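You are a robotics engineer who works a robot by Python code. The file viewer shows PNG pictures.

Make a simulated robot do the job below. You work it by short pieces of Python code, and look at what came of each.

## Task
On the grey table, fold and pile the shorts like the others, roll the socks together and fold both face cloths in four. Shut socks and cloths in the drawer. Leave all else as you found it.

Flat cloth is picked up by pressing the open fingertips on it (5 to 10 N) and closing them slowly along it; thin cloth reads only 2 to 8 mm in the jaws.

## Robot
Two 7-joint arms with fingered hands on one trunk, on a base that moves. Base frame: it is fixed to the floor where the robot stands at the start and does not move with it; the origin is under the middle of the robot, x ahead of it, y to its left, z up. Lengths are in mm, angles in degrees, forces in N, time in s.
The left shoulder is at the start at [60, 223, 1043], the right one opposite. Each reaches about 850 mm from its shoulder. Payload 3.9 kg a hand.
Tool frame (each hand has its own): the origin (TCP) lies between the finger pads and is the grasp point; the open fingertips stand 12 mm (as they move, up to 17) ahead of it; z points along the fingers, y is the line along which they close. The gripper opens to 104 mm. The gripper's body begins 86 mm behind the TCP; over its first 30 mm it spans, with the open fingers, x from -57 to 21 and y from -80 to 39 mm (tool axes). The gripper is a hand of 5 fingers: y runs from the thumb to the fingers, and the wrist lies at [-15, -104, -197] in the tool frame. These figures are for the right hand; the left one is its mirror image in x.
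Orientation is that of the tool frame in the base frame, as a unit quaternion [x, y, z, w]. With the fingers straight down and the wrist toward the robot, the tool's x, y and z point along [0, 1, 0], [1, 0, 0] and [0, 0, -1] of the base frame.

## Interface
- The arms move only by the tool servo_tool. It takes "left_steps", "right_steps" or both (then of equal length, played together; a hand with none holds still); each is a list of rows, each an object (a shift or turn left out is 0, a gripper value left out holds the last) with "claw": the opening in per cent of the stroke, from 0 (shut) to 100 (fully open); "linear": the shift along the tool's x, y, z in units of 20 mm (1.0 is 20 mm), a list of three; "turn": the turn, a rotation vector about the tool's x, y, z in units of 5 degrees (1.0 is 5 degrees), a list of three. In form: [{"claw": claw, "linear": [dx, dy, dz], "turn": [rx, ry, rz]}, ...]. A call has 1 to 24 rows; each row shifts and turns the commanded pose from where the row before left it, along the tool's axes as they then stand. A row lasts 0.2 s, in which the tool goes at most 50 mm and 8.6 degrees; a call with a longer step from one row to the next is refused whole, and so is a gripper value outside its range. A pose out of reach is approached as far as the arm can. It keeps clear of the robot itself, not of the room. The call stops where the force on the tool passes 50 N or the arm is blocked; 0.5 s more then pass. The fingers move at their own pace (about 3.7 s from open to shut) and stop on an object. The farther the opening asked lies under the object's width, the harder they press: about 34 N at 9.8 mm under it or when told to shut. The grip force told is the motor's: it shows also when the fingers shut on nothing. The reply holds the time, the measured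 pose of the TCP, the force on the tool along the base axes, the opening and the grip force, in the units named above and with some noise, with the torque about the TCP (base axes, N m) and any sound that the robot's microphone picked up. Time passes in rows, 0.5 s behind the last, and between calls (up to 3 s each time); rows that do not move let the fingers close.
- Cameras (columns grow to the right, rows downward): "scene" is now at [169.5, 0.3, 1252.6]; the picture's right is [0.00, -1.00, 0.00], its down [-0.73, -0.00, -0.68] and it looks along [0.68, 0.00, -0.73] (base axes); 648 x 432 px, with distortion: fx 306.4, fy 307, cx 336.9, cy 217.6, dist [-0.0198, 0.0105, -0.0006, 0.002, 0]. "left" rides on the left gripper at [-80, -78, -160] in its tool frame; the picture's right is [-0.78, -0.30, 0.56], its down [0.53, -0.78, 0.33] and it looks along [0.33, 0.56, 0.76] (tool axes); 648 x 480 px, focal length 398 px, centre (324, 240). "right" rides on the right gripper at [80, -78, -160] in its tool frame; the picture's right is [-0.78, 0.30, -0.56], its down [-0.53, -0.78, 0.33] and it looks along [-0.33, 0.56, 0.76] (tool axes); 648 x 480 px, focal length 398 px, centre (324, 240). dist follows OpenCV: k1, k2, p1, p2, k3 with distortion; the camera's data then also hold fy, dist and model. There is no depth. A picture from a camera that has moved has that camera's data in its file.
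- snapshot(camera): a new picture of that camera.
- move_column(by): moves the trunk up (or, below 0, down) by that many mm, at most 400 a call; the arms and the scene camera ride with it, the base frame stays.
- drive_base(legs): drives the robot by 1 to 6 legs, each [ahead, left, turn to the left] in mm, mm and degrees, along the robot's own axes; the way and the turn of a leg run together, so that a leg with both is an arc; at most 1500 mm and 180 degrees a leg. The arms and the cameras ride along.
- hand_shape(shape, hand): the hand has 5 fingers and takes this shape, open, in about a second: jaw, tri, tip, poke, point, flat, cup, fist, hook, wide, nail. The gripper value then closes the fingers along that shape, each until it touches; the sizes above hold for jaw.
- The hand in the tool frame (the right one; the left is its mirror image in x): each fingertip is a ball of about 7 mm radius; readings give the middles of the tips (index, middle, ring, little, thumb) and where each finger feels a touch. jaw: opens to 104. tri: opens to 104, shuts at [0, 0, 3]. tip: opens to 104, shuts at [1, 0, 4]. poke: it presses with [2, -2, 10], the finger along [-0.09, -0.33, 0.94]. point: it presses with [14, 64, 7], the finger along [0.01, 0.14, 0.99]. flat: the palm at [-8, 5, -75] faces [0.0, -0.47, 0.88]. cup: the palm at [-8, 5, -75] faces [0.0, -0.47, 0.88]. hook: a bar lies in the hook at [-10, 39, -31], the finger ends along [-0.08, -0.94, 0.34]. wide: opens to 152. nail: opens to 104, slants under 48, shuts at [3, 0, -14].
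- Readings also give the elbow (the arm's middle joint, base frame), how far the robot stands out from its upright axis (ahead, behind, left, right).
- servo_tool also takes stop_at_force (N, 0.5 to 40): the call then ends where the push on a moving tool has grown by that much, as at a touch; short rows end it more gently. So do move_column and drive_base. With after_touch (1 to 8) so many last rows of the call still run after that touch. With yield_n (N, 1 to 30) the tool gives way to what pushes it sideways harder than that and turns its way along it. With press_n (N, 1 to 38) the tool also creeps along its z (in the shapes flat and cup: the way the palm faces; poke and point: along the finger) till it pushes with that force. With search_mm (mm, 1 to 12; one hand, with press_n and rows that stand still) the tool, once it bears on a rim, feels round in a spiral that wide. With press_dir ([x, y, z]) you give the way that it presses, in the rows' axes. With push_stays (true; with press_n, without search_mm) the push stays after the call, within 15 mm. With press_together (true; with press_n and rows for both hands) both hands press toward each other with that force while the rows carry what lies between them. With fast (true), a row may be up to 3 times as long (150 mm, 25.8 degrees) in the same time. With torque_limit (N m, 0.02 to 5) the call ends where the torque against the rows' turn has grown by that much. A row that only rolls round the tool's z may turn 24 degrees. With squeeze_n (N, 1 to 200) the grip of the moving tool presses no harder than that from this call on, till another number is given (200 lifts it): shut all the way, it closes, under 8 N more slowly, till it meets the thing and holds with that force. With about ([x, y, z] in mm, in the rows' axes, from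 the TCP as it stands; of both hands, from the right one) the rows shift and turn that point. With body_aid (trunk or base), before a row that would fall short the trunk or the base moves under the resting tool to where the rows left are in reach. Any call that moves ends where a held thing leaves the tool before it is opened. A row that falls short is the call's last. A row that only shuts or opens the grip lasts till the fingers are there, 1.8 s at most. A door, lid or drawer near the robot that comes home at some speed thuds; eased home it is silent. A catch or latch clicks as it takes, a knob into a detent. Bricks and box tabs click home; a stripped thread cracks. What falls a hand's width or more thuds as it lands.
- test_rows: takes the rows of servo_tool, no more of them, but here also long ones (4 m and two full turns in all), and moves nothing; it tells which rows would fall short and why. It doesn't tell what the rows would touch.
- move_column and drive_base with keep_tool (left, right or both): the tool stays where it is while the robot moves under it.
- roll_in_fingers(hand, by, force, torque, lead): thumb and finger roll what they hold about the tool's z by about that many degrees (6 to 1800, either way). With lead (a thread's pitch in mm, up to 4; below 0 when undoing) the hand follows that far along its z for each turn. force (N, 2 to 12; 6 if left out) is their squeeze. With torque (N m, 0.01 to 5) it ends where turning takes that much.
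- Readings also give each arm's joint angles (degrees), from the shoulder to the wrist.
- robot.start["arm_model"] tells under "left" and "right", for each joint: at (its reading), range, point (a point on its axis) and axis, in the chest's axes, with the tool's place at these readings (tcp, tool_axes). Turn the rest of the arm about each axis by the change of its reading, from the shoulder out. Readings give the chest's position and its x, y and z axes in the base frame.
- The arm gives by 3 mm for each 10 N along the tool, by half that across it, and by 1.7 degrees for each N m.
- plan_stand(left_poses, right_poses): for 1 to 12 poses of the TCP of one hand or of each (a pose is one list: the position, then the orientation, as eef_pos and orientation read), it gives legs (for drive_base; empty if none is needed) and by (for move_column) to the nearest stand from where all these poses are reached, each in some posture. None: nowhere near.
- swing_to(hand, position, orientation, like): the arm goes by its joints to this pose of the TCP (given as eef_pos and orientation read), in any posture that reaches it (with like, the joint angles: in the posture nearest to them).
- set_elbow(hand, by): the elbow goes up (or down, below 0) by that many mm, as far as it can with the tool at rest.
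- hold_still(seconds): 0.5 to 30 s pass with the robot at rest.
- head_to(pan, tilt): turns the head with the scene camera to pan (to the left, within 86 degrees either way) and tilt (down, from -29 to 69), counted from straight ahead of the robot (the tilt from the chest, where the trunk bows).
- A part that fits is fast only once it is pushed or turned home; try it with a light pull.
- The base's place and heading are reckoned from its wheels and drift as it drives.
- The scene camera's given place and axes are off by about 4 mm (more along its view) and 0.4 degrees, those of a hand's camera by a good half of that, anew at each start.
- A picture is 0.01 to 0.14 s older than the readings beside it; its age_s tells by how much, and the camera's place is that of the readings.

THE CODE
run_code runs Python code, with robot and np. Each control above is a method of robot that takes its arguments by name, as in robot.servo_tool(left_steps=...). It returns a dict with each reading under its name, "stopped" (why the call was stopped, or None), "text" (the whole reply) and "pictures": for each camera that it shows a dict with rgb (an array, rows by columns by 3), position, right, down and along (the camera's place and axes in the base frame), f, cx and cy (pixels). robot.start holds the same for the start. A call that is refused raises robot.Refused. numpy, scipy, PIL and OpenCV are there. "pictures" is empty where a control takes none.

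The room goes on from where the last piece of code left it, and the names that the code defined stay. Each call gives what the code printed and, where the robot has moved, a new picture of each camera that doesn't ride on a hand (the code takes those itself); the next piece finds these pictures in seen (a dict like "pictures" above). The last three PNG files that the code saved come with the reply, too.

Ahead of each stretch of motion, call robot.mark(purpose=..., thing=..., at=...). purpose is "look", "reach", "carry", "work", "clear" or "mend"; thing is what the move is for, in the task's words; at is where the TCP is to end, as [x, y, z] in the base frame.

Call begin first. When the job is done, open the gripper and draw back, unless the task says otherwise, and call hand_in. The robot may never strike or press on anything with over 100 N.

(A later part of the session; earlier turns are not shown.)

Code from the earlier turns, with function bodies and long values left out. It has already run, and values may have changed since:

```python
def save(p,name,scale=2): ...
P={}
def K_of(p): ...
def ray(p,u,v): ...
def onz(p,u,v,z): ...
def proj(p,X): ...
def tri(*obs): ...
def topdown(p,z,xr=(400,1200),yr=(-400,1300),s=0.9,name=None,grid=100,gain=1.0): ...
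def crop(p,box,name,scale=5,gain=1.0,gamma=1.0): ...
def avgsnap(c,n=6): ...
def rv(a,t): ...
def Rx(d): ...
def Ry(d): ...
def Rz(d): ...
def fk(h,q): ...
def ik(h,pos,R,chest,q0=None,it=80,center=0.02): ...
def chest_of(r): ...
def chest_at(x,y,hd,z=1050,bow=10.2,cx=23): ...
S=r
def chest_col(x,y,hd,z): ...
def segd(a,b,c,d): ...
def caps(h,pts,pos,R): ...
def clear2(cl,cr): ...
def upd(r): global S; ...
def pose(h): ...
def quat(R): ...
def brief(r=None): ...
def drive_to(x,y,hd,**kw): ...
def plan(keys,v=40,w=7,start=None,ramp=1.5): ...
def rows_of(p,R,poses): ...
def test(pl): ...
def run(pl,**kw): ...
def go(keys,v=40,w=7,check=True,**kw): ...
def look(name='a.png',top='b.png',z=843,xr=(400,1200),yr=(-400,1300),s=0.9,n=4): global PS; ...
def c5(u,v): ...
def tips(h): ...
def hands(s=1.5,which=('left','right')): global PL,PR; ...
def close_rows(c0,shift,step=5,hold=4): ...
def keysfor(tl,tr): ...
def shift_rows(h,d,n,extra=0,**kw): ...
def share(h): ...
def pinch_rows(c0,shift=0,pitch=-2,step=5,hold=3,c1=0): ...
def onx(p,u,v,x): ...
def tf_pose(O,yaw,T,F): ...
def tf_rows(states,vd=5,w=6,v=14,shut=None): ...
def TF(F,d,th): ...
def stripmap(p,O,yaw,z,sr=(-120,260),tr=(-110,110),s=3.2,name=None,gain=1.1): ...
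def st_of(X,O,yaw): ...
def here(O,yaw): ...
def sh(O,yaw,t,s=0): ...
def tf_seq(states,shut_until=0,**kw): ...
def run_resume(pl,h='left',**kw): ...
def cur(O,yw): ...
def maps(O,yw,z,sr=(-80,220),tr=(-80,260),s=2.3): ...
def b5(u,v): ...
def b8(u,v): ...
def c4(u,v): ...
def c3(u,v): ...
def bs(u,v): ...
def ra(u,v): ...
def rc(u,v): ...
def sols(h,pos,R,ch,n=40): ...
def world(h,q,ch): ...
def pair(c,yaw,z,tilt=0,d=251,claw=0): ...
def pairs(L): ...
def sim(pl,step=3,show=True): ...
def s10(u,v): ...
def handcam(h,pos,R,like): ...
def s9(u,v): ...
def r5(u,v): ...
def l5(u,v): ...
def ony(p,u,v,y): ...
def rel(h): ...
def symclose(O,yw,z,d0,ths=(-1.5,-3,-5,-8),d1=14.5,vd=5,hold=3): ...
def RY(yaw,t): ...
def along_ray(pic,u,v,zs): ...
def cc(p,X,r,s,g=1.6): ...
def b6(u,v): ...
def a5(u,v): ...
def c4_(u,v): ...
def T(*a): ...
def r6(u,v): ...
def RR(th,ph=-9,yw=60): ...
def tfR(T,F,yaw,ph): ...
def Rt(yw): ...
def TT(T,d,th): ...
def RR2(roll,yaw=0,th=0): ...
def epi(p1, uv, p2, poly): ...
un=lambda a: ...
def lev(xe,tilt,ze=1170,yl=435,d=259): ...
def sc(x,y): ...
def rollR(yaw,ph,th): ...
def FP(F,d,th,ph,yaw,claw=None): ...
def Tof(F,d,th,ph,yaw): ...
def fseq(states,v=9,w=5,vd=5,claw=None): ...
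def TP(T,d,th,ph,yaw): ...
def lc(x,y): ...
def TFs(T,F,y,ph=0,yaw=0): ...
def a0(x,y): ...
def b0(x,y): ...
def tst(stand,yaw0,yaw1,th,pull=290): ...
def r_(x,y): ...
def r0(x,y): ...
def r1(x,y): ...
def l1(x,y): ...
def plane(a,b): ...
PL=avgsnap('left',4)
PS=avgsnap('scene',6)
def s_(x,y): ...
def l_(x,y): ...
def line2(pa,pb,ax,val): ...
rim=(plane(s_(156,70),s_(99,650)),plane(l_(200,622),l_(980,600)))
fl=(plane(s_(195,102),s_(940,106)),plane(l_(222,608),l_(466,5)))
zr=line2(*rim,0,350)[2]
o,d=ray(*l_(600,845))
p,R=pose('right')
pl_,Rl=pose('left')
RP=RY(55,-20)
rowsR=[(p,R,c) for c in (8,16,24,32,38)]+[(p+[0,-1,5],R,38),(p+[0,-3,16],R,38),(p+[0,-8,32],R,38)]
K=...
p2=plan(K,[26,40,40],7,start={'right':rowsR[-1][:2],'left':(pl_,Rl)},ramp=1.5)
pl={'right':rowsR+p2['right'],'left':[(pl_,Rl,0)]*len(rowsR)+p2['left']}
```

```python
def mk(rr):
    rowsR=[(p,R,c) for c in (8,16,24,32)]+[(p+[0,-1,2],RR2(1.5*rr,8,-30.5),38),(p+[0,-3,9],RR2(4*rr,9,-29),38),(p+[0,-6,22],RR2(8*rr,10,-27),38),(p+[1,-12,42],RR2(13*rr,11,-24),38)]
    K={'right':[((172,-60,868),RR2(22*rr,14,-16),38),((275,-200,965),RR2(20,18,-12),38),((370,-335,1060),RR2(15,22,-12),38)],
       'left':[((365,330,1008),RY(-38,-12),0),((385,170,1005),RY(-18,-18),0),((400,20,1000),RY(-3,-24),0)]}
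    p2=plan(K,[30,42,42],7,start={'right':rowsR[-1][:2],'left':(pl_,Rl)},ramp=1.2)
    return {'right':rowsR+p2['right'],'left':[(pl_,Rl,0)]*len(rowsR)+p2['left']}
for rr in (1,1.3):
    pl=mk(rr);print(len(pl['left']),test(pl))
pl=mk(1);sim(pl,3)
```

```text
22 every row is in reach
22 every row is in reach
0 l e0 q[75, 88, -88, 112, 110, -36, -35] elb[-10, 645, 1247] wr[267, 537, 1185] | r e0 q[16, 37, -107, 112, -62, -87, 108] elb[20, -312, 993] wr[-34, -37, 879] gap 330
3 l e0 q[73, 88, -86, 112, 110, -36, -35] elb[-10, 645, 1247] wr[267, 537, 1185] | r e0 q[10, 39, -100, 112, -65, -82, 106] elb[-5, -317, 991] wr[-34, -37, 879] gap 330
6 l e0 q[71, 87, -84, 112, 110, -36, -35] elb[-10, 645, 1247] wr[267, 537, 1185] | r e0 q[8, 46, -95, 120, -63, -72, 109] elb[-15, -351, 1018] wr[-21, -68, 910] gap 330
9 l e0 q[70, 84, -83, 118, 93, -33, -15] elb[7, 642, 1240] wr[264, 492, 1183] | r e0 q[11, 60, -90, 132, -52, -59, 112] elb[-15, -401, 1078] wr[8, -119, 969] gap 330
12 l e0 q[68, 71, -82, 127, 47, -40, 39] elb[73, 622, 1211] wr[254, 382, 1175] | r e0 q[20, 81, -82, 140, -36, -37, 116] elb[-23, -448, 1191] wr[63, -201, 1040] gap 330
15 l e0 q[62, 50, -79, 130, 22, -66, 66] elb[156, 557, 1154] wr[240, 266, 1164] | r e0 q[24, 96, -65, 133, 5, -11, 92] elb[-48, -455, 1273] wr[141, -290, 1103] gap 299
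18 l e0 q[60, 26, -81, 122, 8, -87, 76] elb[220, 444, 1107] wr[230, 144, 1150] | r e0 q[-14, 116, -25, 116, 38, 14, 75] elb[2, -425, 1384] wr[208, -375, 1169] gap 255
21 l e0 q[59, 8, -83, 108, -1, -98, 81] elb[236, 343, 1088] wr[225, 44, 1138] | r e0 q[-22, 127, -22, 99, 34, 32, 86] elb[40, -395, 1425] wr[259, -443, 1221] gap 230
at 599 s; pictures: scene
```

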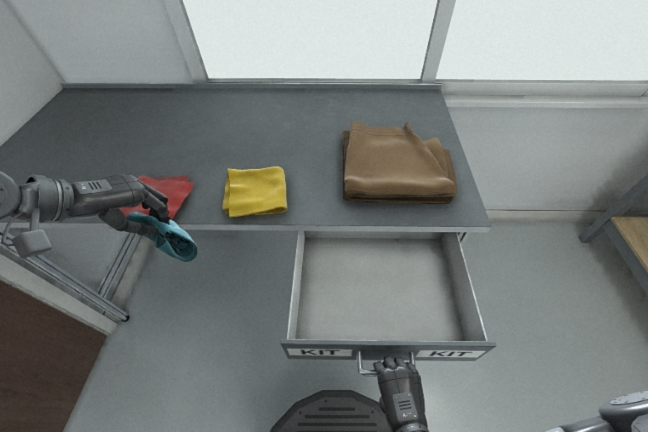

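```python
def mk(end,mid):
    rowsR=[(p,R,c) for c in (8,16,24,32)]+[(p+[0,-1,2],RR2(1.5,8,-30.5),38),(p+[0,-3,9],RR2(4,9,-29),38),(p+[0,-6,22],RR2(8,10,-27),38),(p+[1,-12,42],RR2(13,11,-24),38)]
    K={'right':[((162,-38,866),RR2(18,12,-14),38),mid,end],
       'left':[((358,370,1008),RY(-41,-11),0),((380,230,1005),RY(-24,-16),0),((400,20,1000),RY(-3,-24),0)]}
    p2=plan(K,[30,42,42],7,start={'right':rowsR[-1][:2],'left':(pl_,Rl)},ramp=1.2)
    return {'right':rowsR+p2['right'],'left':[(pl_,Rl,0)]*len(rowsR)+p2['left']}
for end,mid in [(((400,-300,1070),RR2(-5,10,-10),38),((290,-130,945),RR2(8,10,-8),38)),(((400,-310,1070),RR2(-15,10,0),38),((300,-130,940),RR2(4,10,-4),38))]:
    pl=mk(end,mid);print(len(pl['left']),test(pl));sim(pl,3)
```

```text
22 {'right hand would fall short': 'row 12 (row 12: joint 4 at its end (1 is at the shoulder); short by 19.0 mm and 2.0 degrees; another posture of the arm reaches the last pose; with body_aid the robot looks for a place from which the rows are in reach)'}
0 l e0 q[75, 88, -88, 112, 110, -36, -35] elb[-10, 645, 1247] wr[267, 537, 1185] | r e0 q[16, 37, -107, 112, -62, -87, 108] elb[20, -312, 993] wr[-34, -37, 879] gap 330
3 l e0 q[73, 88, -86, 112, 110, -36, -35] elb[-10, 645, 1247] wr[267, 537, 1185] | r e0 q[10, 39, -100, 112, -65, -82, 106] elb[-5, -317, 991] wr[-34, -37, 879] gap 330
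6 l e0 q[71, 87, -84, 112, 110, -36, -35] elb[-10, 645, 1247] wr[267, 537, 1185] | r e0 q[8, 46, -95, 120, -63, -72, 109] elb[-15, -351, 1018] wr[-21, -68, 910] gap 330
9 l e0 q[70, 85, -83, 117, 97, -33, -19] elb[2, 643, 1242] wr[263, 501, 1183] | r e0 q[12, 60, -89, 136, -47, -61, 107] elb[-11, -401, 1078] wr[11, -113, 987] gap 330
12 l e0 q[68, 74, -82, 127, 49, -38, 37] elb[61, 627, 1215] wr[252, 394, 1174] | r e24 q[21, 73, -72, 142, -9, -52, 90] elb[-3, -436, 1151] wr[97, -164, 1062] gap 323
15 l e0 q[62, 54, -78, 130, 24, -62, 64] elb[144, 569, 1160] wr[242, 282, 1163] | r e0 q[37, 78, -63, 137, 26, -50, 68] elb[9, -445, 1195] wr[180, -203, 1134] gap 222
18 l e0 q[60, 28, -80, 122, 8, -86, 76] elb[216, 452, 1107] wr[231, 152, 1149] | r e0 q[48, 84, -58, 127, 50, -47, 46] elb[-2, -452, 1228] wr[234, -265, 1196] gap 158
21 l e0 q[58, 8, -82, 108, -1, -98, 81] elb[235, 343, 1086] wr[225, 44, 1138] | r e0 q[54, 86, -54, 116, 65, -49, 26] elb[-9, -453, 1241] wr[265, -323, 1247] gap 135
22 {'right hand would fall short': 'row 12 (row 12: joint 4 at its end (1 is at the shoulder); short by 21.0 mm and 2.0 degrees; another posture of the arm reaches the last pose; with body_aid the robot looks for a place from which the rows are in reach)'}
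0 l e0 q[75, 88, -88, 112, 110, -36, -35] elb[-10, 645, 1247] wr[267, 537, 1185] | r e0 q[16, 37, -107, 112, -62, -87, 108] elb[20, -312, 993] wr[-34, -37, 879] gap 330
3 l e0 q[73, 88, -86, 112, 110, -36, -35] elb[-10, 645, 1247] wr[267, 537, 1185] | r e0 q[10, 39, -100, 112, -65, -82, 106] elb[-5, -317, 991] wr[-34, -37, 879] gap 330
6 l e0 q[71, 87, -84, 112, 110, -36, -35] elb[-10, 645, 1247] wr[267, 537, 1185] | r e0 q[8, 46, -95, 120, -63, -72, 109] elb[-15, -351, 1018] wr[-21, -68, 910] gap 330
9 l e0 q[70, 85, -83, 117, 97, -33, -19] elb[2, 643, 1242] wr[263, 501, 1183] | r e0 q[12, 60, -89, 136, -46, -61, 107] elb[-11, -402, 1079] wr[12, -113, 989] gap 330
12 l e0 q[67, 73, -82, 127, 48, -38, 37] elb[62, 626, 1215] wr[252, 393, 1174] | r e19 q[24, 71, -72, 142, -3, -56, 85] elb[6, -432, 1145] wr[108, -156, 1069] gap 311
15 l e0 q[62, 53, -78, 130, 23, -62, 64] elb[145, 568, 1159] wr[242, 281, 1163] | r e0 q[44, 73, -66, 135, 33, -59, 62] elb[35, -436, 1181] wr[203, -187, 1142] gap 205
18 l e0 q[60, 27, -80, 122, 8, -87, 76] elb[217, 450, 1106] wr[231, 150, 1149] | r e0 q[56, 76, -62, 124, 51, -64, 40] elb[35, -442, 1211] wr[261, -240, 1210] gap 139
21 l e0 q[58, 8, -82, 108, -1, -98, 81] elb[235, 343, 1086] wr[225, 44, 1138] | r e0 q[64, 78, -59, 114, 60, -69, 23] elb[32, -445, 1227] wr[291, -292, 1264] gap 119
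at 599 s; pictures: scene
```

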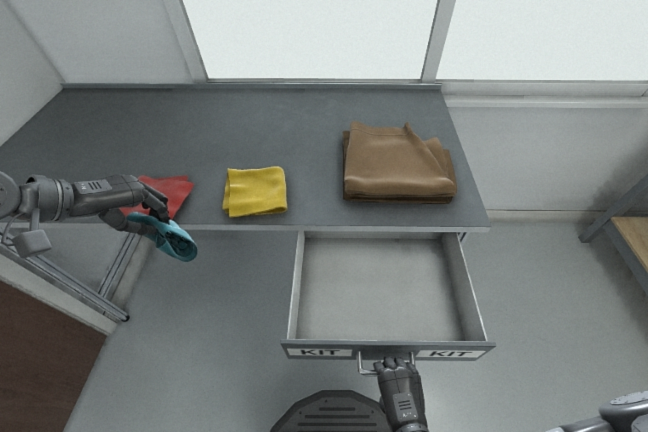

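```python
rowsR=[(p,R,c) for c in (8,16,24,32)]+[(p+[0,-1,2],RR2(1.5,8,-30.5),38),(p+[0,-3,9],RR2(4,9,-29),38),(p+[0,-6,22],RR2(8,10,-27),38),(p+[1,-12,42],RR2(13,11,-24),38)]
K={'right':[((163,-36,860),RR2(17,12,-19),38),((270,-80,885),RR2(8,10,-18),38),((365,-190,970),RR2(0,10,-13),38),((395,-310,1065),RR2(-5,10,-10),38)],
   'left':[((356,385,1008),RY(-42,-11),0),((372,290,1006),RY(-30,-14),0),((390,150,1003),RY(-15,-19),0),((400,20,1000),RY(-3,-24),0)]}
p2=plan(K,[30,36,42,42],7,start={'right':rowsR[-1][:2],'left':(pl_,Rl)},ramp=1.2)
pl={'right':rowsR+p2['right'],'left':[(pl_,Rl,0)]*len(rowsR)+p2['left']};t=test(pl);print(len(pl['left']),t);sim(pl,3)
if not isinstance(t,dict):
    robot.mark(purpose='carry',thing='socks: over the drawer (right hand lets go of the handle)',at=[400,20,1000])
    r=run(pl);brief();look('a.png',None)
```

```text
23 every row is in reach
0 l e0 q[75, 88, -88, 112, 110, -36, -35] elb[-10, 645, 1247] wr[267, 537, 1185] | r e0 q[16, 37, -107, 112, -62, -87, 108] elb[20, -312, 993] wr[-34, -37, 879] gap 330
3 l e0 q[73, 88, -86, 112, 110, -36, -35] elb[-10, 645, 1247] wr[267, 537, 1185] | r e0 q[10, 39, -100, 112, -65, -82, 106] elb[-5, -317, 991] wr[-34, -37, 879] gap 330
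6 l e0 q[71, 87, -84, 112, 110, -36, -35] elb[-10, 645, 1247] wr[267, 537, 1185] | r e0 q[8, 46, -95, 120, -63, -72, 109] elb[-15, -351, 1018] wr[-21, -68, 910] gap 330
9 l e0 q[70, 86, -83, 116, 101, -33, -24] elb[-2, 644, 1243] wr[263, 511, 1183] | r e0 q[10, 59, -90, 135, -52, -62, 109] elb[-16, -399, 1073] wr[3, -111, 980] gap 330
12 l e0 q[68, 77, -82, 126, 57, -35, 28] elb[44, 633, 1223] wr[253, 418, 1176] | r e0 q[21, 65, -82, 138, -28, -57, 98] elb[10, -418, 1113] wr[80, -136, 1025] gap 330
15 l e0 q[62, 59, -78, 130, 27, -57, 61] elb[125, 587, 1172] wr[244, 308, 1165] | r e0 q[37, 71, -75, 133, 0, -51, 83] elb[32, -431, 1157] wr[170, -174, 1074] gap 232
18 l e0 q[60, 34, -79, 125, 12, -81, 74] elb[202, 485, 1116] wr[235, 186, 1153] | r e0 q[53, 80, -72, 127, 32, -45, 59] elb[16, -447, 1214] wr[230, -242, 1151] gap 164
21 l e0 q[59, 11, -82, 111, 0, -96, 80] elb[235, 360, 1088] wr[226, 61, 1140] | r e0 q[63, 87, -67, 117, 62, -45, 29] elb[-14, -454, 1247] wr[259, -322, 1231] gap 140
22 l e0 q[58, 8, -82, 108, -1, -98, 81] elb[235, 343, 1085] wr[225, 44, 1138] | r e0 q[64, 88, -66, 116, 66, -46, 25] elb[-18, -454, 1250] wr[260, -333, 1242] gap 141
t 606.3 stopped: None base [-53.3, 92.3, -0.2] chest [-83.1, 92.4, 1254.4]
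  left [400.4, 20.2, 999.4] F [-0.8, -0.2, 0.9] open 10.4 grip 15.8 q [64, 9, -87, 109, 3, -98, 86] elb [250.0, 348.0, 1109.0]
  right [392.2, -313.6, 1064.7] F [0.2, -0.2, 0.1] open 41.0 grip 0.0 q [89, 89, -92, 117, 66, -45, 25] elb [-23.0, -456.0, 1254.0]
   left joints allow a turn about the tool's z of : [90.0, -30.0]
   right joints allow a turn about the tool's z of : [140.0, -190.0]
at 607 s; pictures: scene, a.png
```

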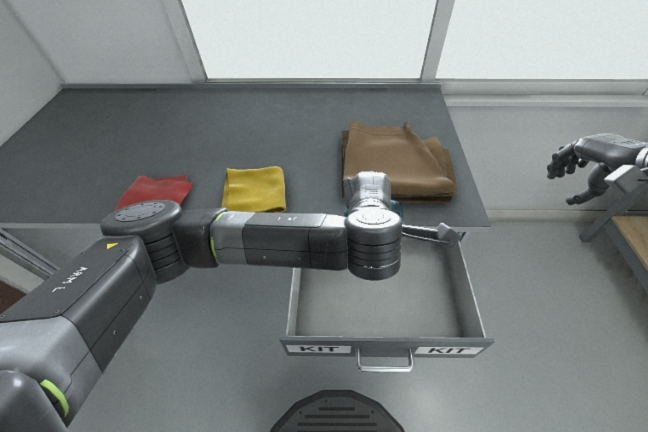

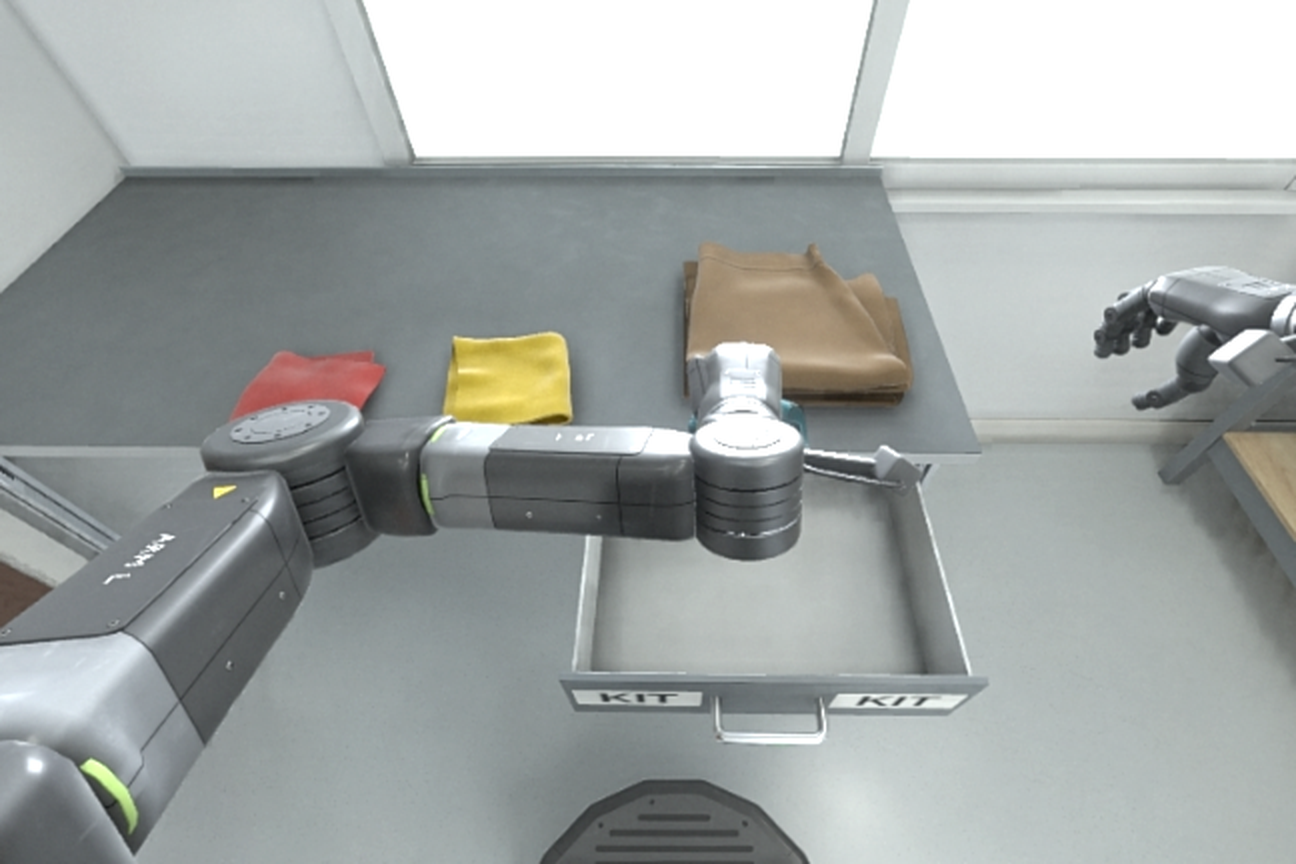

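```python
robot.mark(purpose='carry',thing='socks: into the drawer',at=[400,20,815])
r=upd(robot.move_column(by=-185));brief();print(S['chest axes'],S['head pan, tilt'])
look('a.png',None);hands(1.3)
```

```text
t 609.3 stopped: the arm was blocked (left forearm on something outside, ahead, 0.83 m up); the commanded pose is now the measured one base [-53.3, 92.2, -0.2] chest [-51.3, 92.0, 1098.7]
  left [402.8, 20.7, 838.9] F [-0.5, -0.5, 0.6] open 10.4 grip 15.7 q [40, 1, -64, 114, -22, -97, 56] elb [179.0, 306.0, 828.0]
  right [392.2, -314.2, 898.5] F [-0.5, 0.0, -0.3] open 41.0 grip 0.0 q [56, 95, -56, 122, 66, -41, 28] elb [-19.0, -456.0, 1112.0]
   the left forearm leant on something, up to 52 N : 
   hardest press of base, trunk or arm so far : 36 N
   stops so far : 1
[[0.9936, -0.0056, -0.1129], [0.0059, 1.0, 0.0026], [0.1129, -0.0032, 0.9936]] [0.1, 51.9]
at 610 s; hardest press of base, trunk or arm so far: 36 N; pictures: scene, a.png, c.png
```

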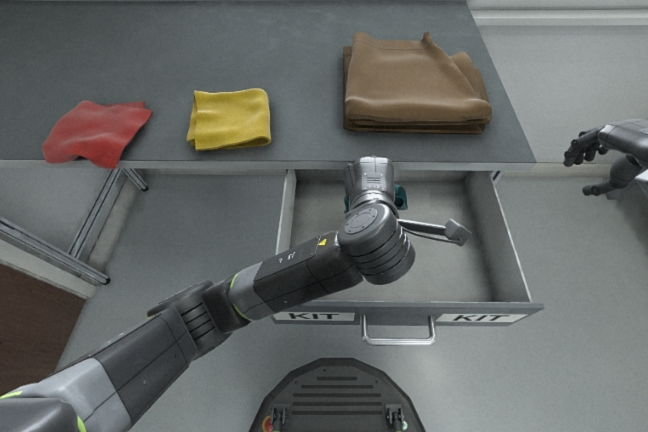

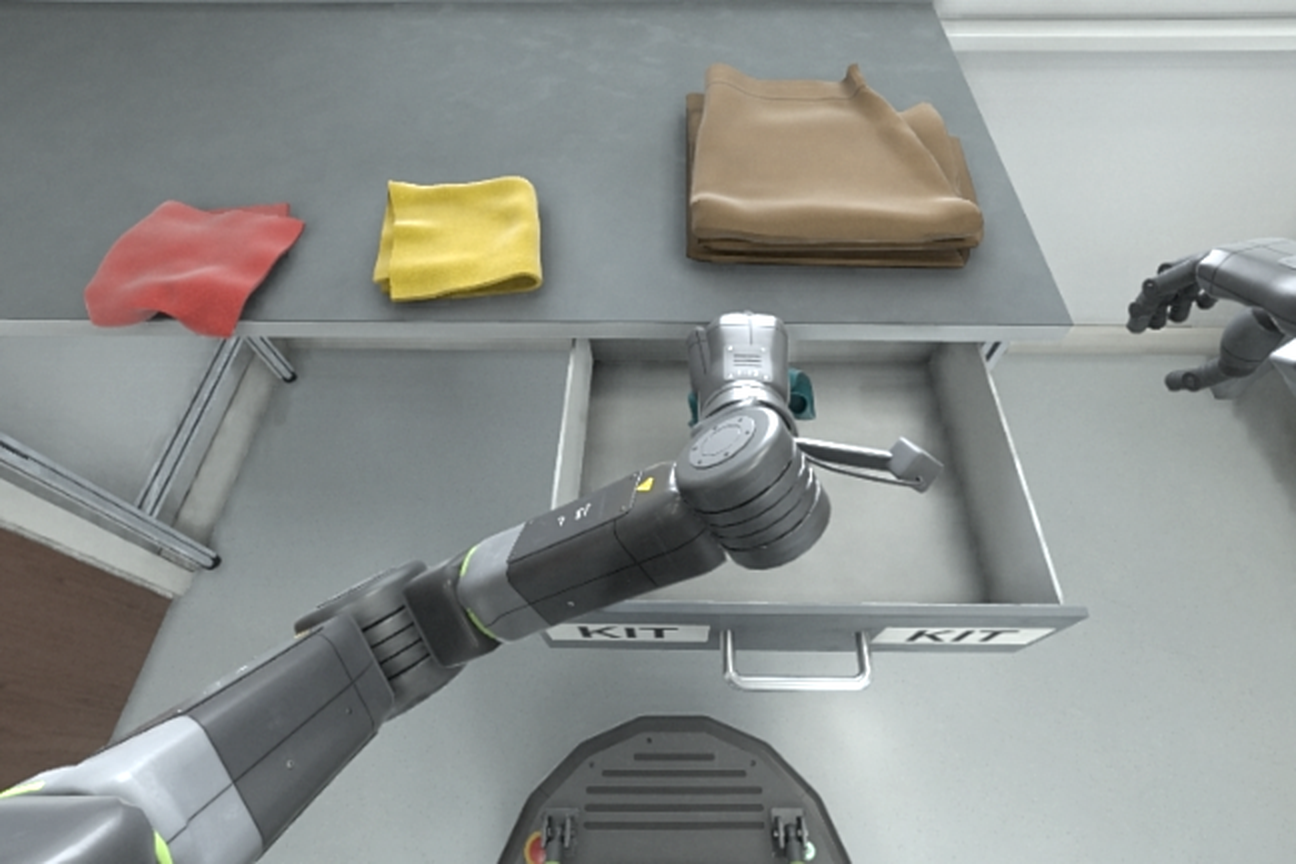

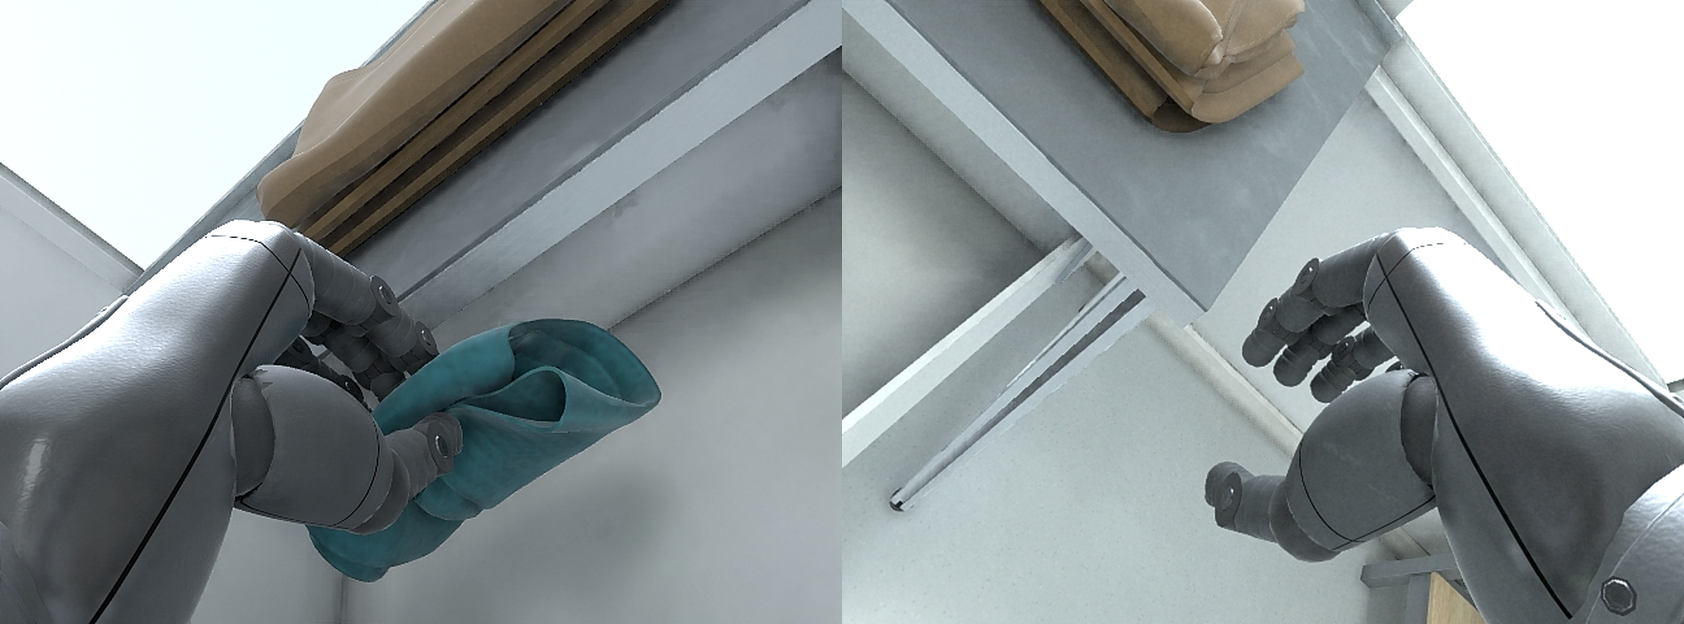

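```python
robot.mark(purpose='mend',thing='left forearm off the drawer',at=[403,21,839])
r=upd(robot.set_elbow(hand='left',by=170));brief()
look('a.png',None);hands(1.3,('left',))
```

```text
t 611.8 stopped: None base [-53.3, 92.3, -0.2] chest [-51.0, 92.3, 1098.0]
  left [403.0, 20.9, 837.8] F [-0.9, -0.5, 0.6] open 10.4 grip 16.2 q [80, 8, -98, 114, 11, -102, 100] elb [302.0, 340.0, 997.0]
  right [392.4, -313.7, 898.0] F [0.1, -0.3, -0.1] open 41.0 grip 0.1 q [56, 95, -56, 122, 66, -41, 28] elb [-19.0, -456.0, 1112.0]
   hardest press of base, trunk or arm so far : 36 N
   stops so far : 1
at 612 s; hardest press of base, trunk or arm so far: 36 N; pictures: scene, a.png, c.png
```

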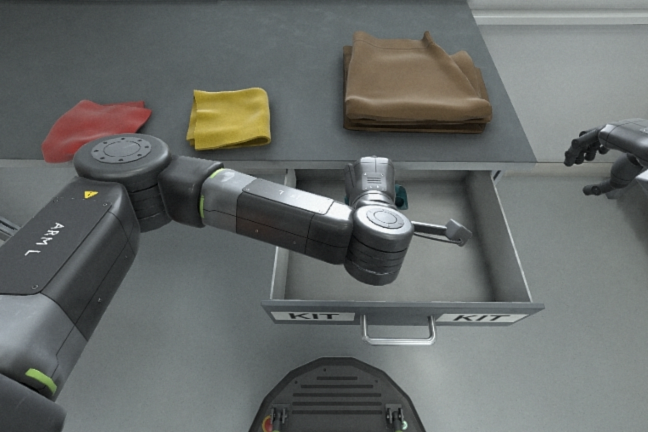

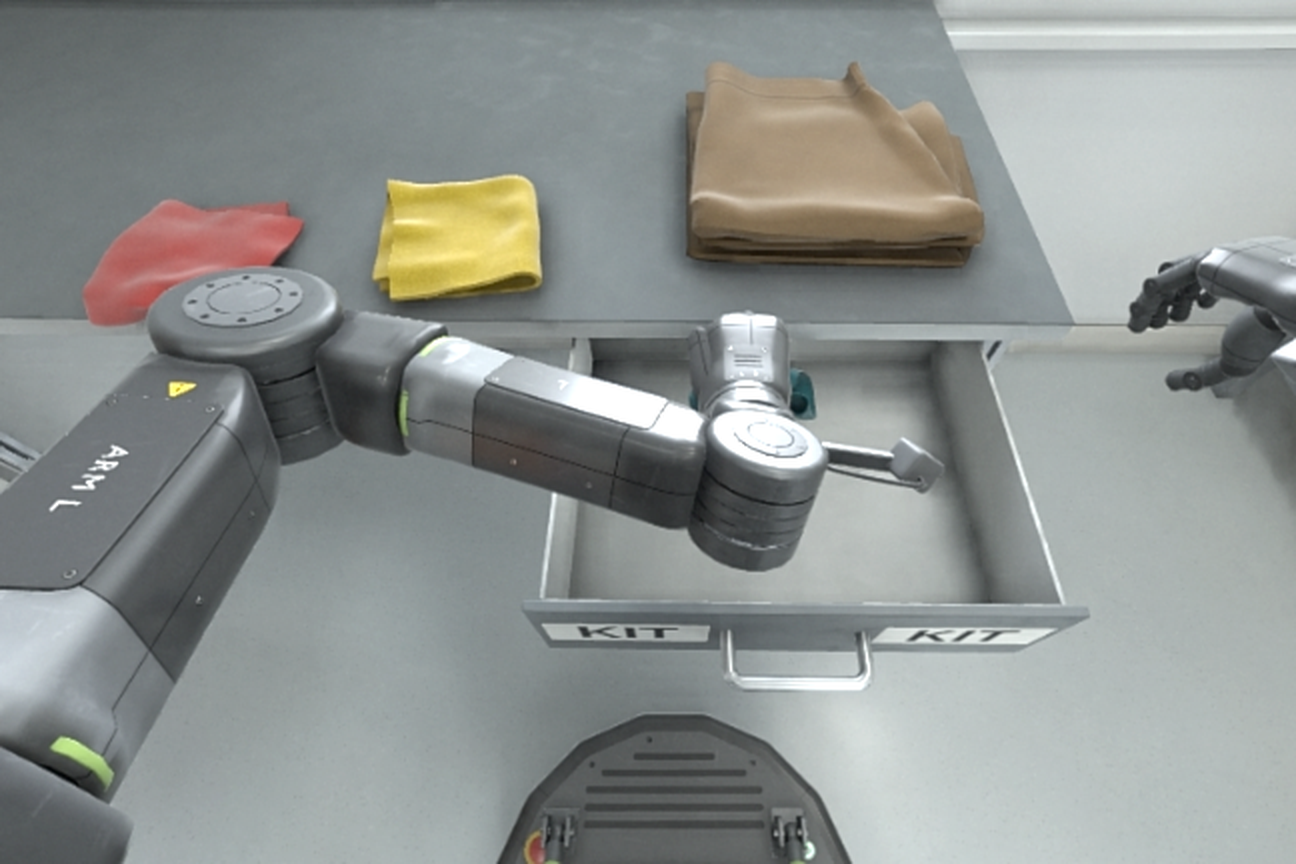

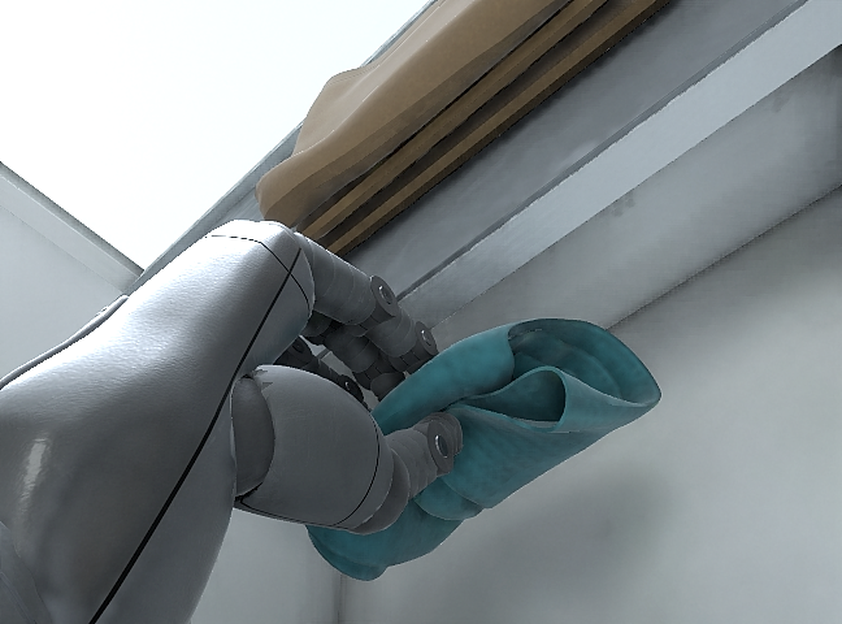

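```python
ch=chest_of(S);q=np.array(S['left_joint angles']);p_,R_,pts,axs=fk('left',q);Wp=ch[1]@pts[5]+ch[0];ax=ch[1]@axs[5];print('wrist',Wp.round(),ax.round(2))
El=ch[1]@pts[3]+ch[0];print('elbow',El.round(),(ch[1]@axs[3]).round(2))
for s in (-70,-60,-50,50,60,70): print(s,(proj(PS,Wp+ax*s)[0]*2).round())
print('scale px/mm',2*306/((Wp-PS['position'])@PS['along']))
def lc(x,y): return (PL,x/1.3-.2,y/1.3-.2)
print('table edge',onz(*lc(402,300),853).round(),onz(*lc(808,2),853).round())
def sc(x,y): return (PS,x/2-.25,y/2-.25)
print('table edge scene',onz(*sc(700,323),853).round(),onz(*sc(1070,326),853).round())
print('panel top',onz(*sc(524,605),828).round(),onz(*sc(1086,611),828).round(),'inner',onz(*sc(700,600),828).round())
print('rims',onz(*sc(543,598),817).round(),onz(*sc(574,341),817).round(),onz(*sc(1061,600),817).round(),onz(*sc(980,345),817).round())
for z in (705,715,725): print(z,'back L cam',onz(*lc(612,327),z).round(),onz(*lc(840,186),z).round(),'scene',onz(*sc(595,362),z).round(),onz(*sc(930,362),z).round(),onz(*sc(990,602),z).round())
```

```text
wrist [227.  45. 977.] [-0.47  0.19 -0.86]
elbow [301. 338. 998.] [-0.3   0.15 -0.94]
-70 [791. 373.]
-60 [785. 390.]
-50 [780. 407.]
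50 [735. 550.]
60 [731. 562.]
70 [727. 574.]
scale px/mm 1.749691736105936
table edge [457.  19. 853.] [ 455. -161.  853.]
table edge scene [459.  66. 853.] [ 454. -281.  853.]
panel top [201. 206. 828.] [ 194. -218.  828.] inner [204.  72. 828.]
rims [209. 194. 817.] [469. 191. 817.] [ 205. -209.  817.] [ 461. -213.  817.]
705 back L cam [532. -44. 705.] [ 531. -192.  705.] scene [531. 187. 705.] [ 528. -218.  705.] [ 237. -211.  705.]
715 back L cam [521. -44. 715.] [ 520. -187.  715.] scene [523. 185. 715.] [ 520. -213.  715.] [ 234. -206.  715.]
725 back L cam [510. -44. 725.] [ 509. -181.  725.] scene [515. 183. 725.] [ 512. -207.  725.] [ 231. -201.  725.]
at 612 s; hardest press of base, trunk or arm so far: 36 N; pictures: none, as the robot has not moved
```

```python
K=[((407,20,795),RY(-2,-20),0),((403,20,774),RY(-2,-17),0)]
pl=plan({'left':K},14,5);print(test(pl));sim(pl,3)
robot.mark(purpose='carry',thing='socks: into the drawer',at=[436,20,742])
r=run(pl);brief()
look('a.png',None);hands(1.5,('left',))
```

```text
every row is in reach
0 l e0 q[79, 8, -98, 113, 11, -101, 99] elb[300, 339, 994] wr[231, 45, 972] gap 146
3 l e0 q[74, 8, -98, 108, 10, -97, 99] elb[290, 339, 969] wr[243, 41, 943] gap 159
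5 l e0 q[72, 8, -97, 106, 10, -95, 97] elb[284, 340, 956] wr[246, 40, 932] gap 166
t 613.6 stopped: None base [-53.3, 92.3, -0.2] chest [-50.8, 92.4, 1097.5]
  left [402.9, 20.5, 774.3] F [-0.5, -0.6, 0.8] open 10.4 grip 15.5 q [74, 8, -100, 107, 12, -95, 100] elb [292.0, 341.0, 968.0]
  right [392.5, -313.6, 898.1] F [-0.1, 0.0, -0.1] open 41.0 grip 0.1 q [57, 95, -56, 122, 66, -41, 28] elb [-19.0, -456.0, 1111.0]
   left joints allow a turn about the tool's z of : [100.0, -80.0]
   hardest press of base, trunk or arm so far : 36 N
   stops so far : 1
at 614 s; hardest press of base, trunk or arm so far: 36 N; pictures: scene, a.png, c.png
```

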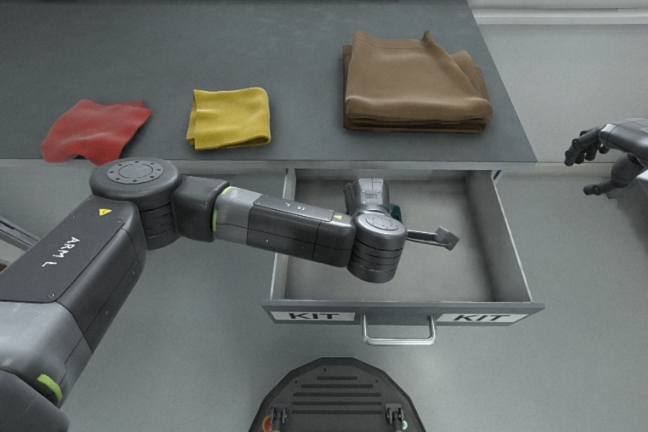

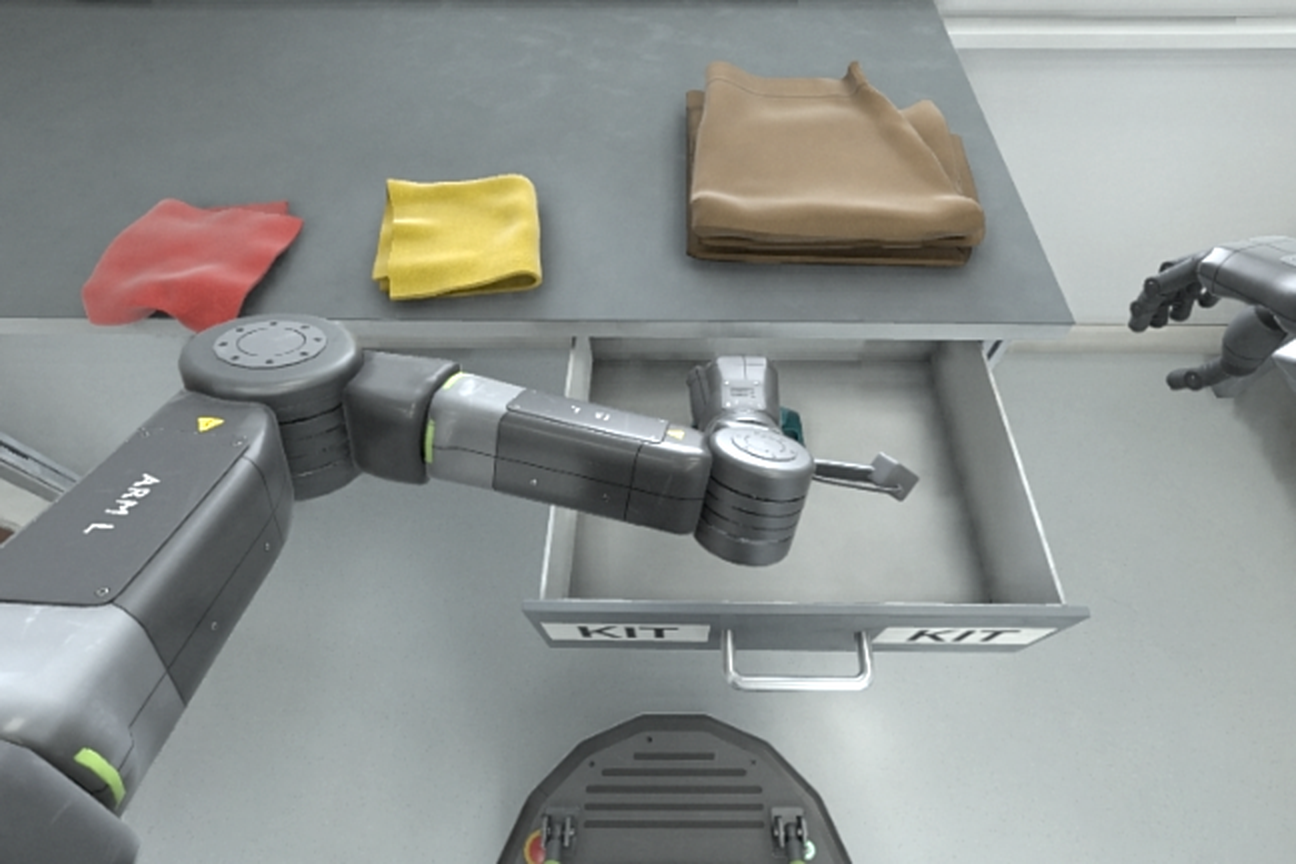

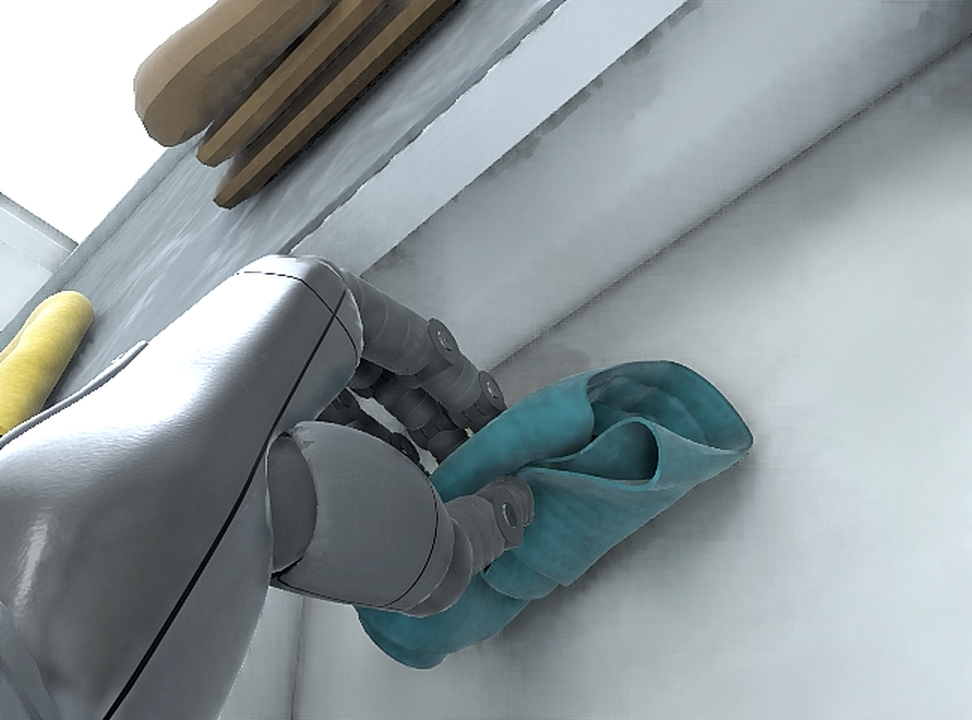

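```python
K=[((386,20,760),RY(-2,-15),0),((378,20,746),RY(-2,-14),0),((400,20,741),RY(-2,-17),0),((436,20,741),RY(-2,-22),0)]
pl=plan({'left':K},9,4);print(test(pl),len(pl['left']));sim(pl,4)
r=run(pl);brief();print(tips('left').round())
hands(1.5,('left',));look('a.png',None)
```

```text
every row is in reach 13
0 l e0 q[74, 8, -99, 107, 12, -95, 100] elb[289, 339, 965] wr[244, 41, 932] gap 166
4 l e0 q[69, 8, -98, 107, 10, -96, 99] elb[277, 339, 939] wr[230, 40, 914] gap 178
8 l e0 q[66, 8, -97, 102, 3, -92, 96] elb[270, 341, 927] wr[248, 41, 896] gap 188
12 l e0 q[64, 8, -94, 98, -2, -88, 94] elb[263, 342, 916] wr[266, 41, 885] gap 195
t 616.7 stopped: None base [-53.3, 92.3, -0.2] chest [-51.0, 92.5, 1097.1]
  left [435.2, 19.1, 742.1] F [-1.5, -0.4, 3.5] open 9.0 grip 16.1 q [73, 7, -104, 99, 5, -89, 103] elb [288.0, 336.0, 957.0]
  right [392.2, -313.6, 898.2] F [-0.2, -0.3, -0.2] open 41.0 grip 0.0 q [57, 95, -56, 122, 66, -41, 28] elb [-19.0, -456.0, 1111.0]
   left joints allow a turn about the tool's z of : [100.0, -90.0]
   hardest press of base, trunk or arm so far : 36 N
   stops so far : 1
[[451.  13. 744.]
 [450.  29. 743.]
 [444.  47. 745.]
 [440.  62. 757.]
 [430.  18. 738.]]
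at 621 s; hardest press of base, trunk or arm so far: 36 N; pictures: scene, c.png, a.png
```

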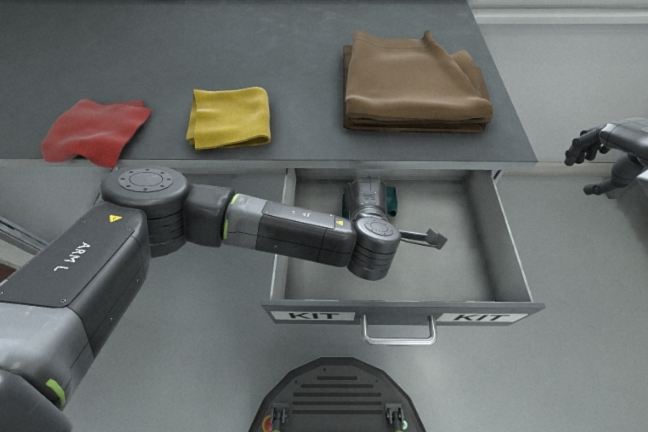

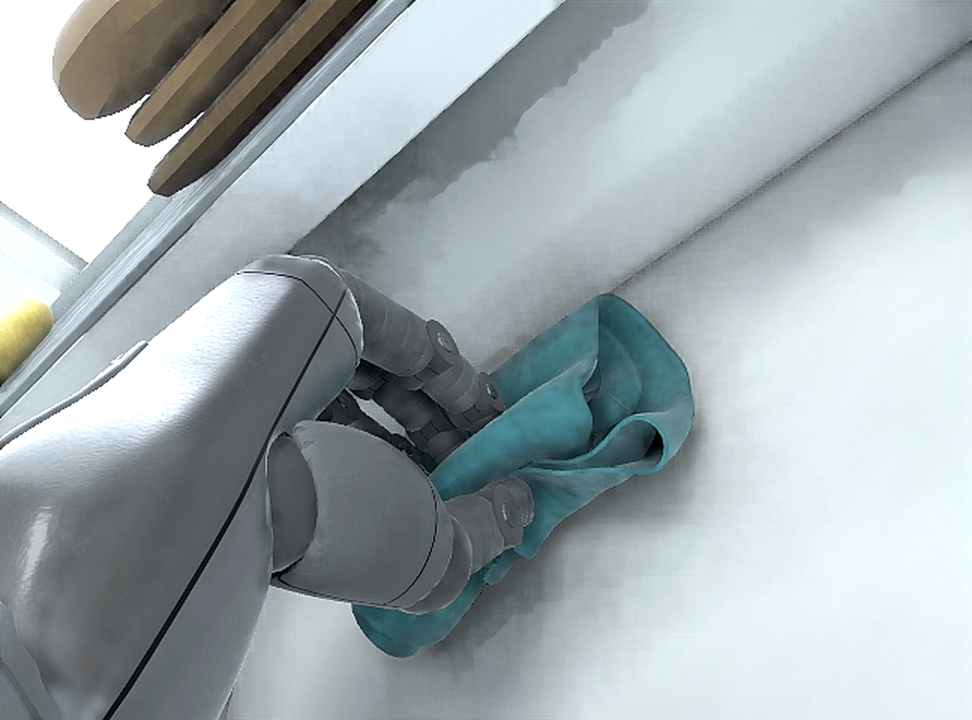

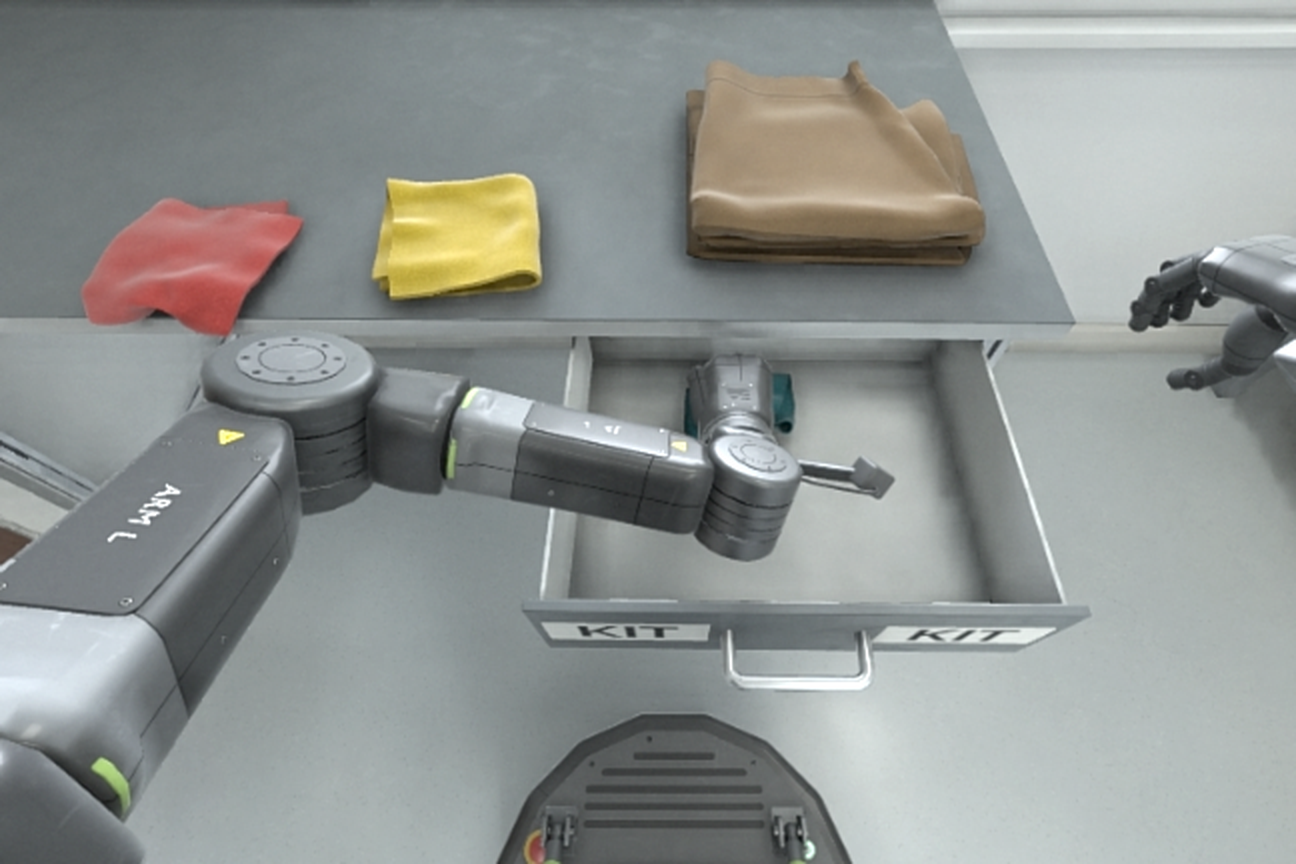

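```python
st=[TFs((430,738),(451,744.5),19,0,-2),TFs((415,738),(452,752),19,0,-2),TFs((398,742),(450,761),19,0,-2),TFs((383,751),(444,769),19,0,-2)]
sq=fseq(st,v=9,w=4,vd=6)
p2=plan({'left':[((392,25,800),RY(-5,-12),47),((385,60,880),RY(-14,-8),47)]},[16,28],6,start={'left':sq[-1][:2]},ramp=1.2)
pl={'left':sq+p2['left']};t=test(pl);print(t,len(pl['left']));sim(pl,2)
if not isinstance(t,dict):
    robot.mark(purpose='clear',thing='socks',at=[385,60,880])
    r=run_resume(pl);brief()
    hands(1.5,('left',));look('a.png',None)
```

```text
every row is in reach 16
0 l e0 q[73, 8, -101, 98, 9, -87, 100] elb[286, 337, 958] wr[276, 40, 900] gap 187
2 l e0 q[71, 8, -100, 100, 5, -89, 99] elb[281, 339, 948] wr[265, 40, 896] gap 188
4 l e0 q[69, 8, -98, 101, 4, -91, 97] elb[277, 341, 941] wr[260, 41, 901] gap 184
6 l e0 q[68, 8, -95, 103, 5, -92, 95] elb[275, 342, 937] wr[257, 41, 914] gap 177
8 l e0 q[68, 9, -93, 105, 8, -94, 92] elb[274, 344, 936] wr[255, 42, 929] gap 169
10 l e0 q[69, 10, -90, 110, 13, -96, 89] elb[278, 351, 944] wr[250, 49, 959] gap 159
12 l e0 q[73, 13, -85, 115, 21, -96, 84] elb[286, 369, 967] wr[254, 70, 1004] gap 160
14 l e0 q[78, 18, -81, 120, 31, -95, 80] elb[291, 397, 998] wr[260, 100, 1051] gap 179
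15 l e0 q[80, 19, -81, 121, 33, -95, 79] elb[292, 403, 1007] wr[262, 106, 1061] gap 185
t 628.8 stopped: None base [-53.3, 92.3, -0.2] chest [-50.9, 92.8, 1097.8]
  left [385.0, 61.5, 877.6] F [-0.7, -0.3, 0.6] open 46.8 grip 0.0 q [86, 20, -87, 122, 36, -91, 85] elb [299.0, 411.0, 1039.0]
  right [392.4, -313.6, 898.0] F [-0.1, -0.3, -0.3] open 41.0 grip 0.1 q [56, 95, -56, 122, 66, -41, 28] elb [-19.0, -456.0, 1112.0]
   left joints allow a turn about the tool's z of : [240.0, -90.0]
   hardest press of base, trunk or arm so far : 36 N
   stops so far : 1
at 629 s; hardest press of base, trunk or arm so far: 36 N; pictures: scene, c.png, a.png
```

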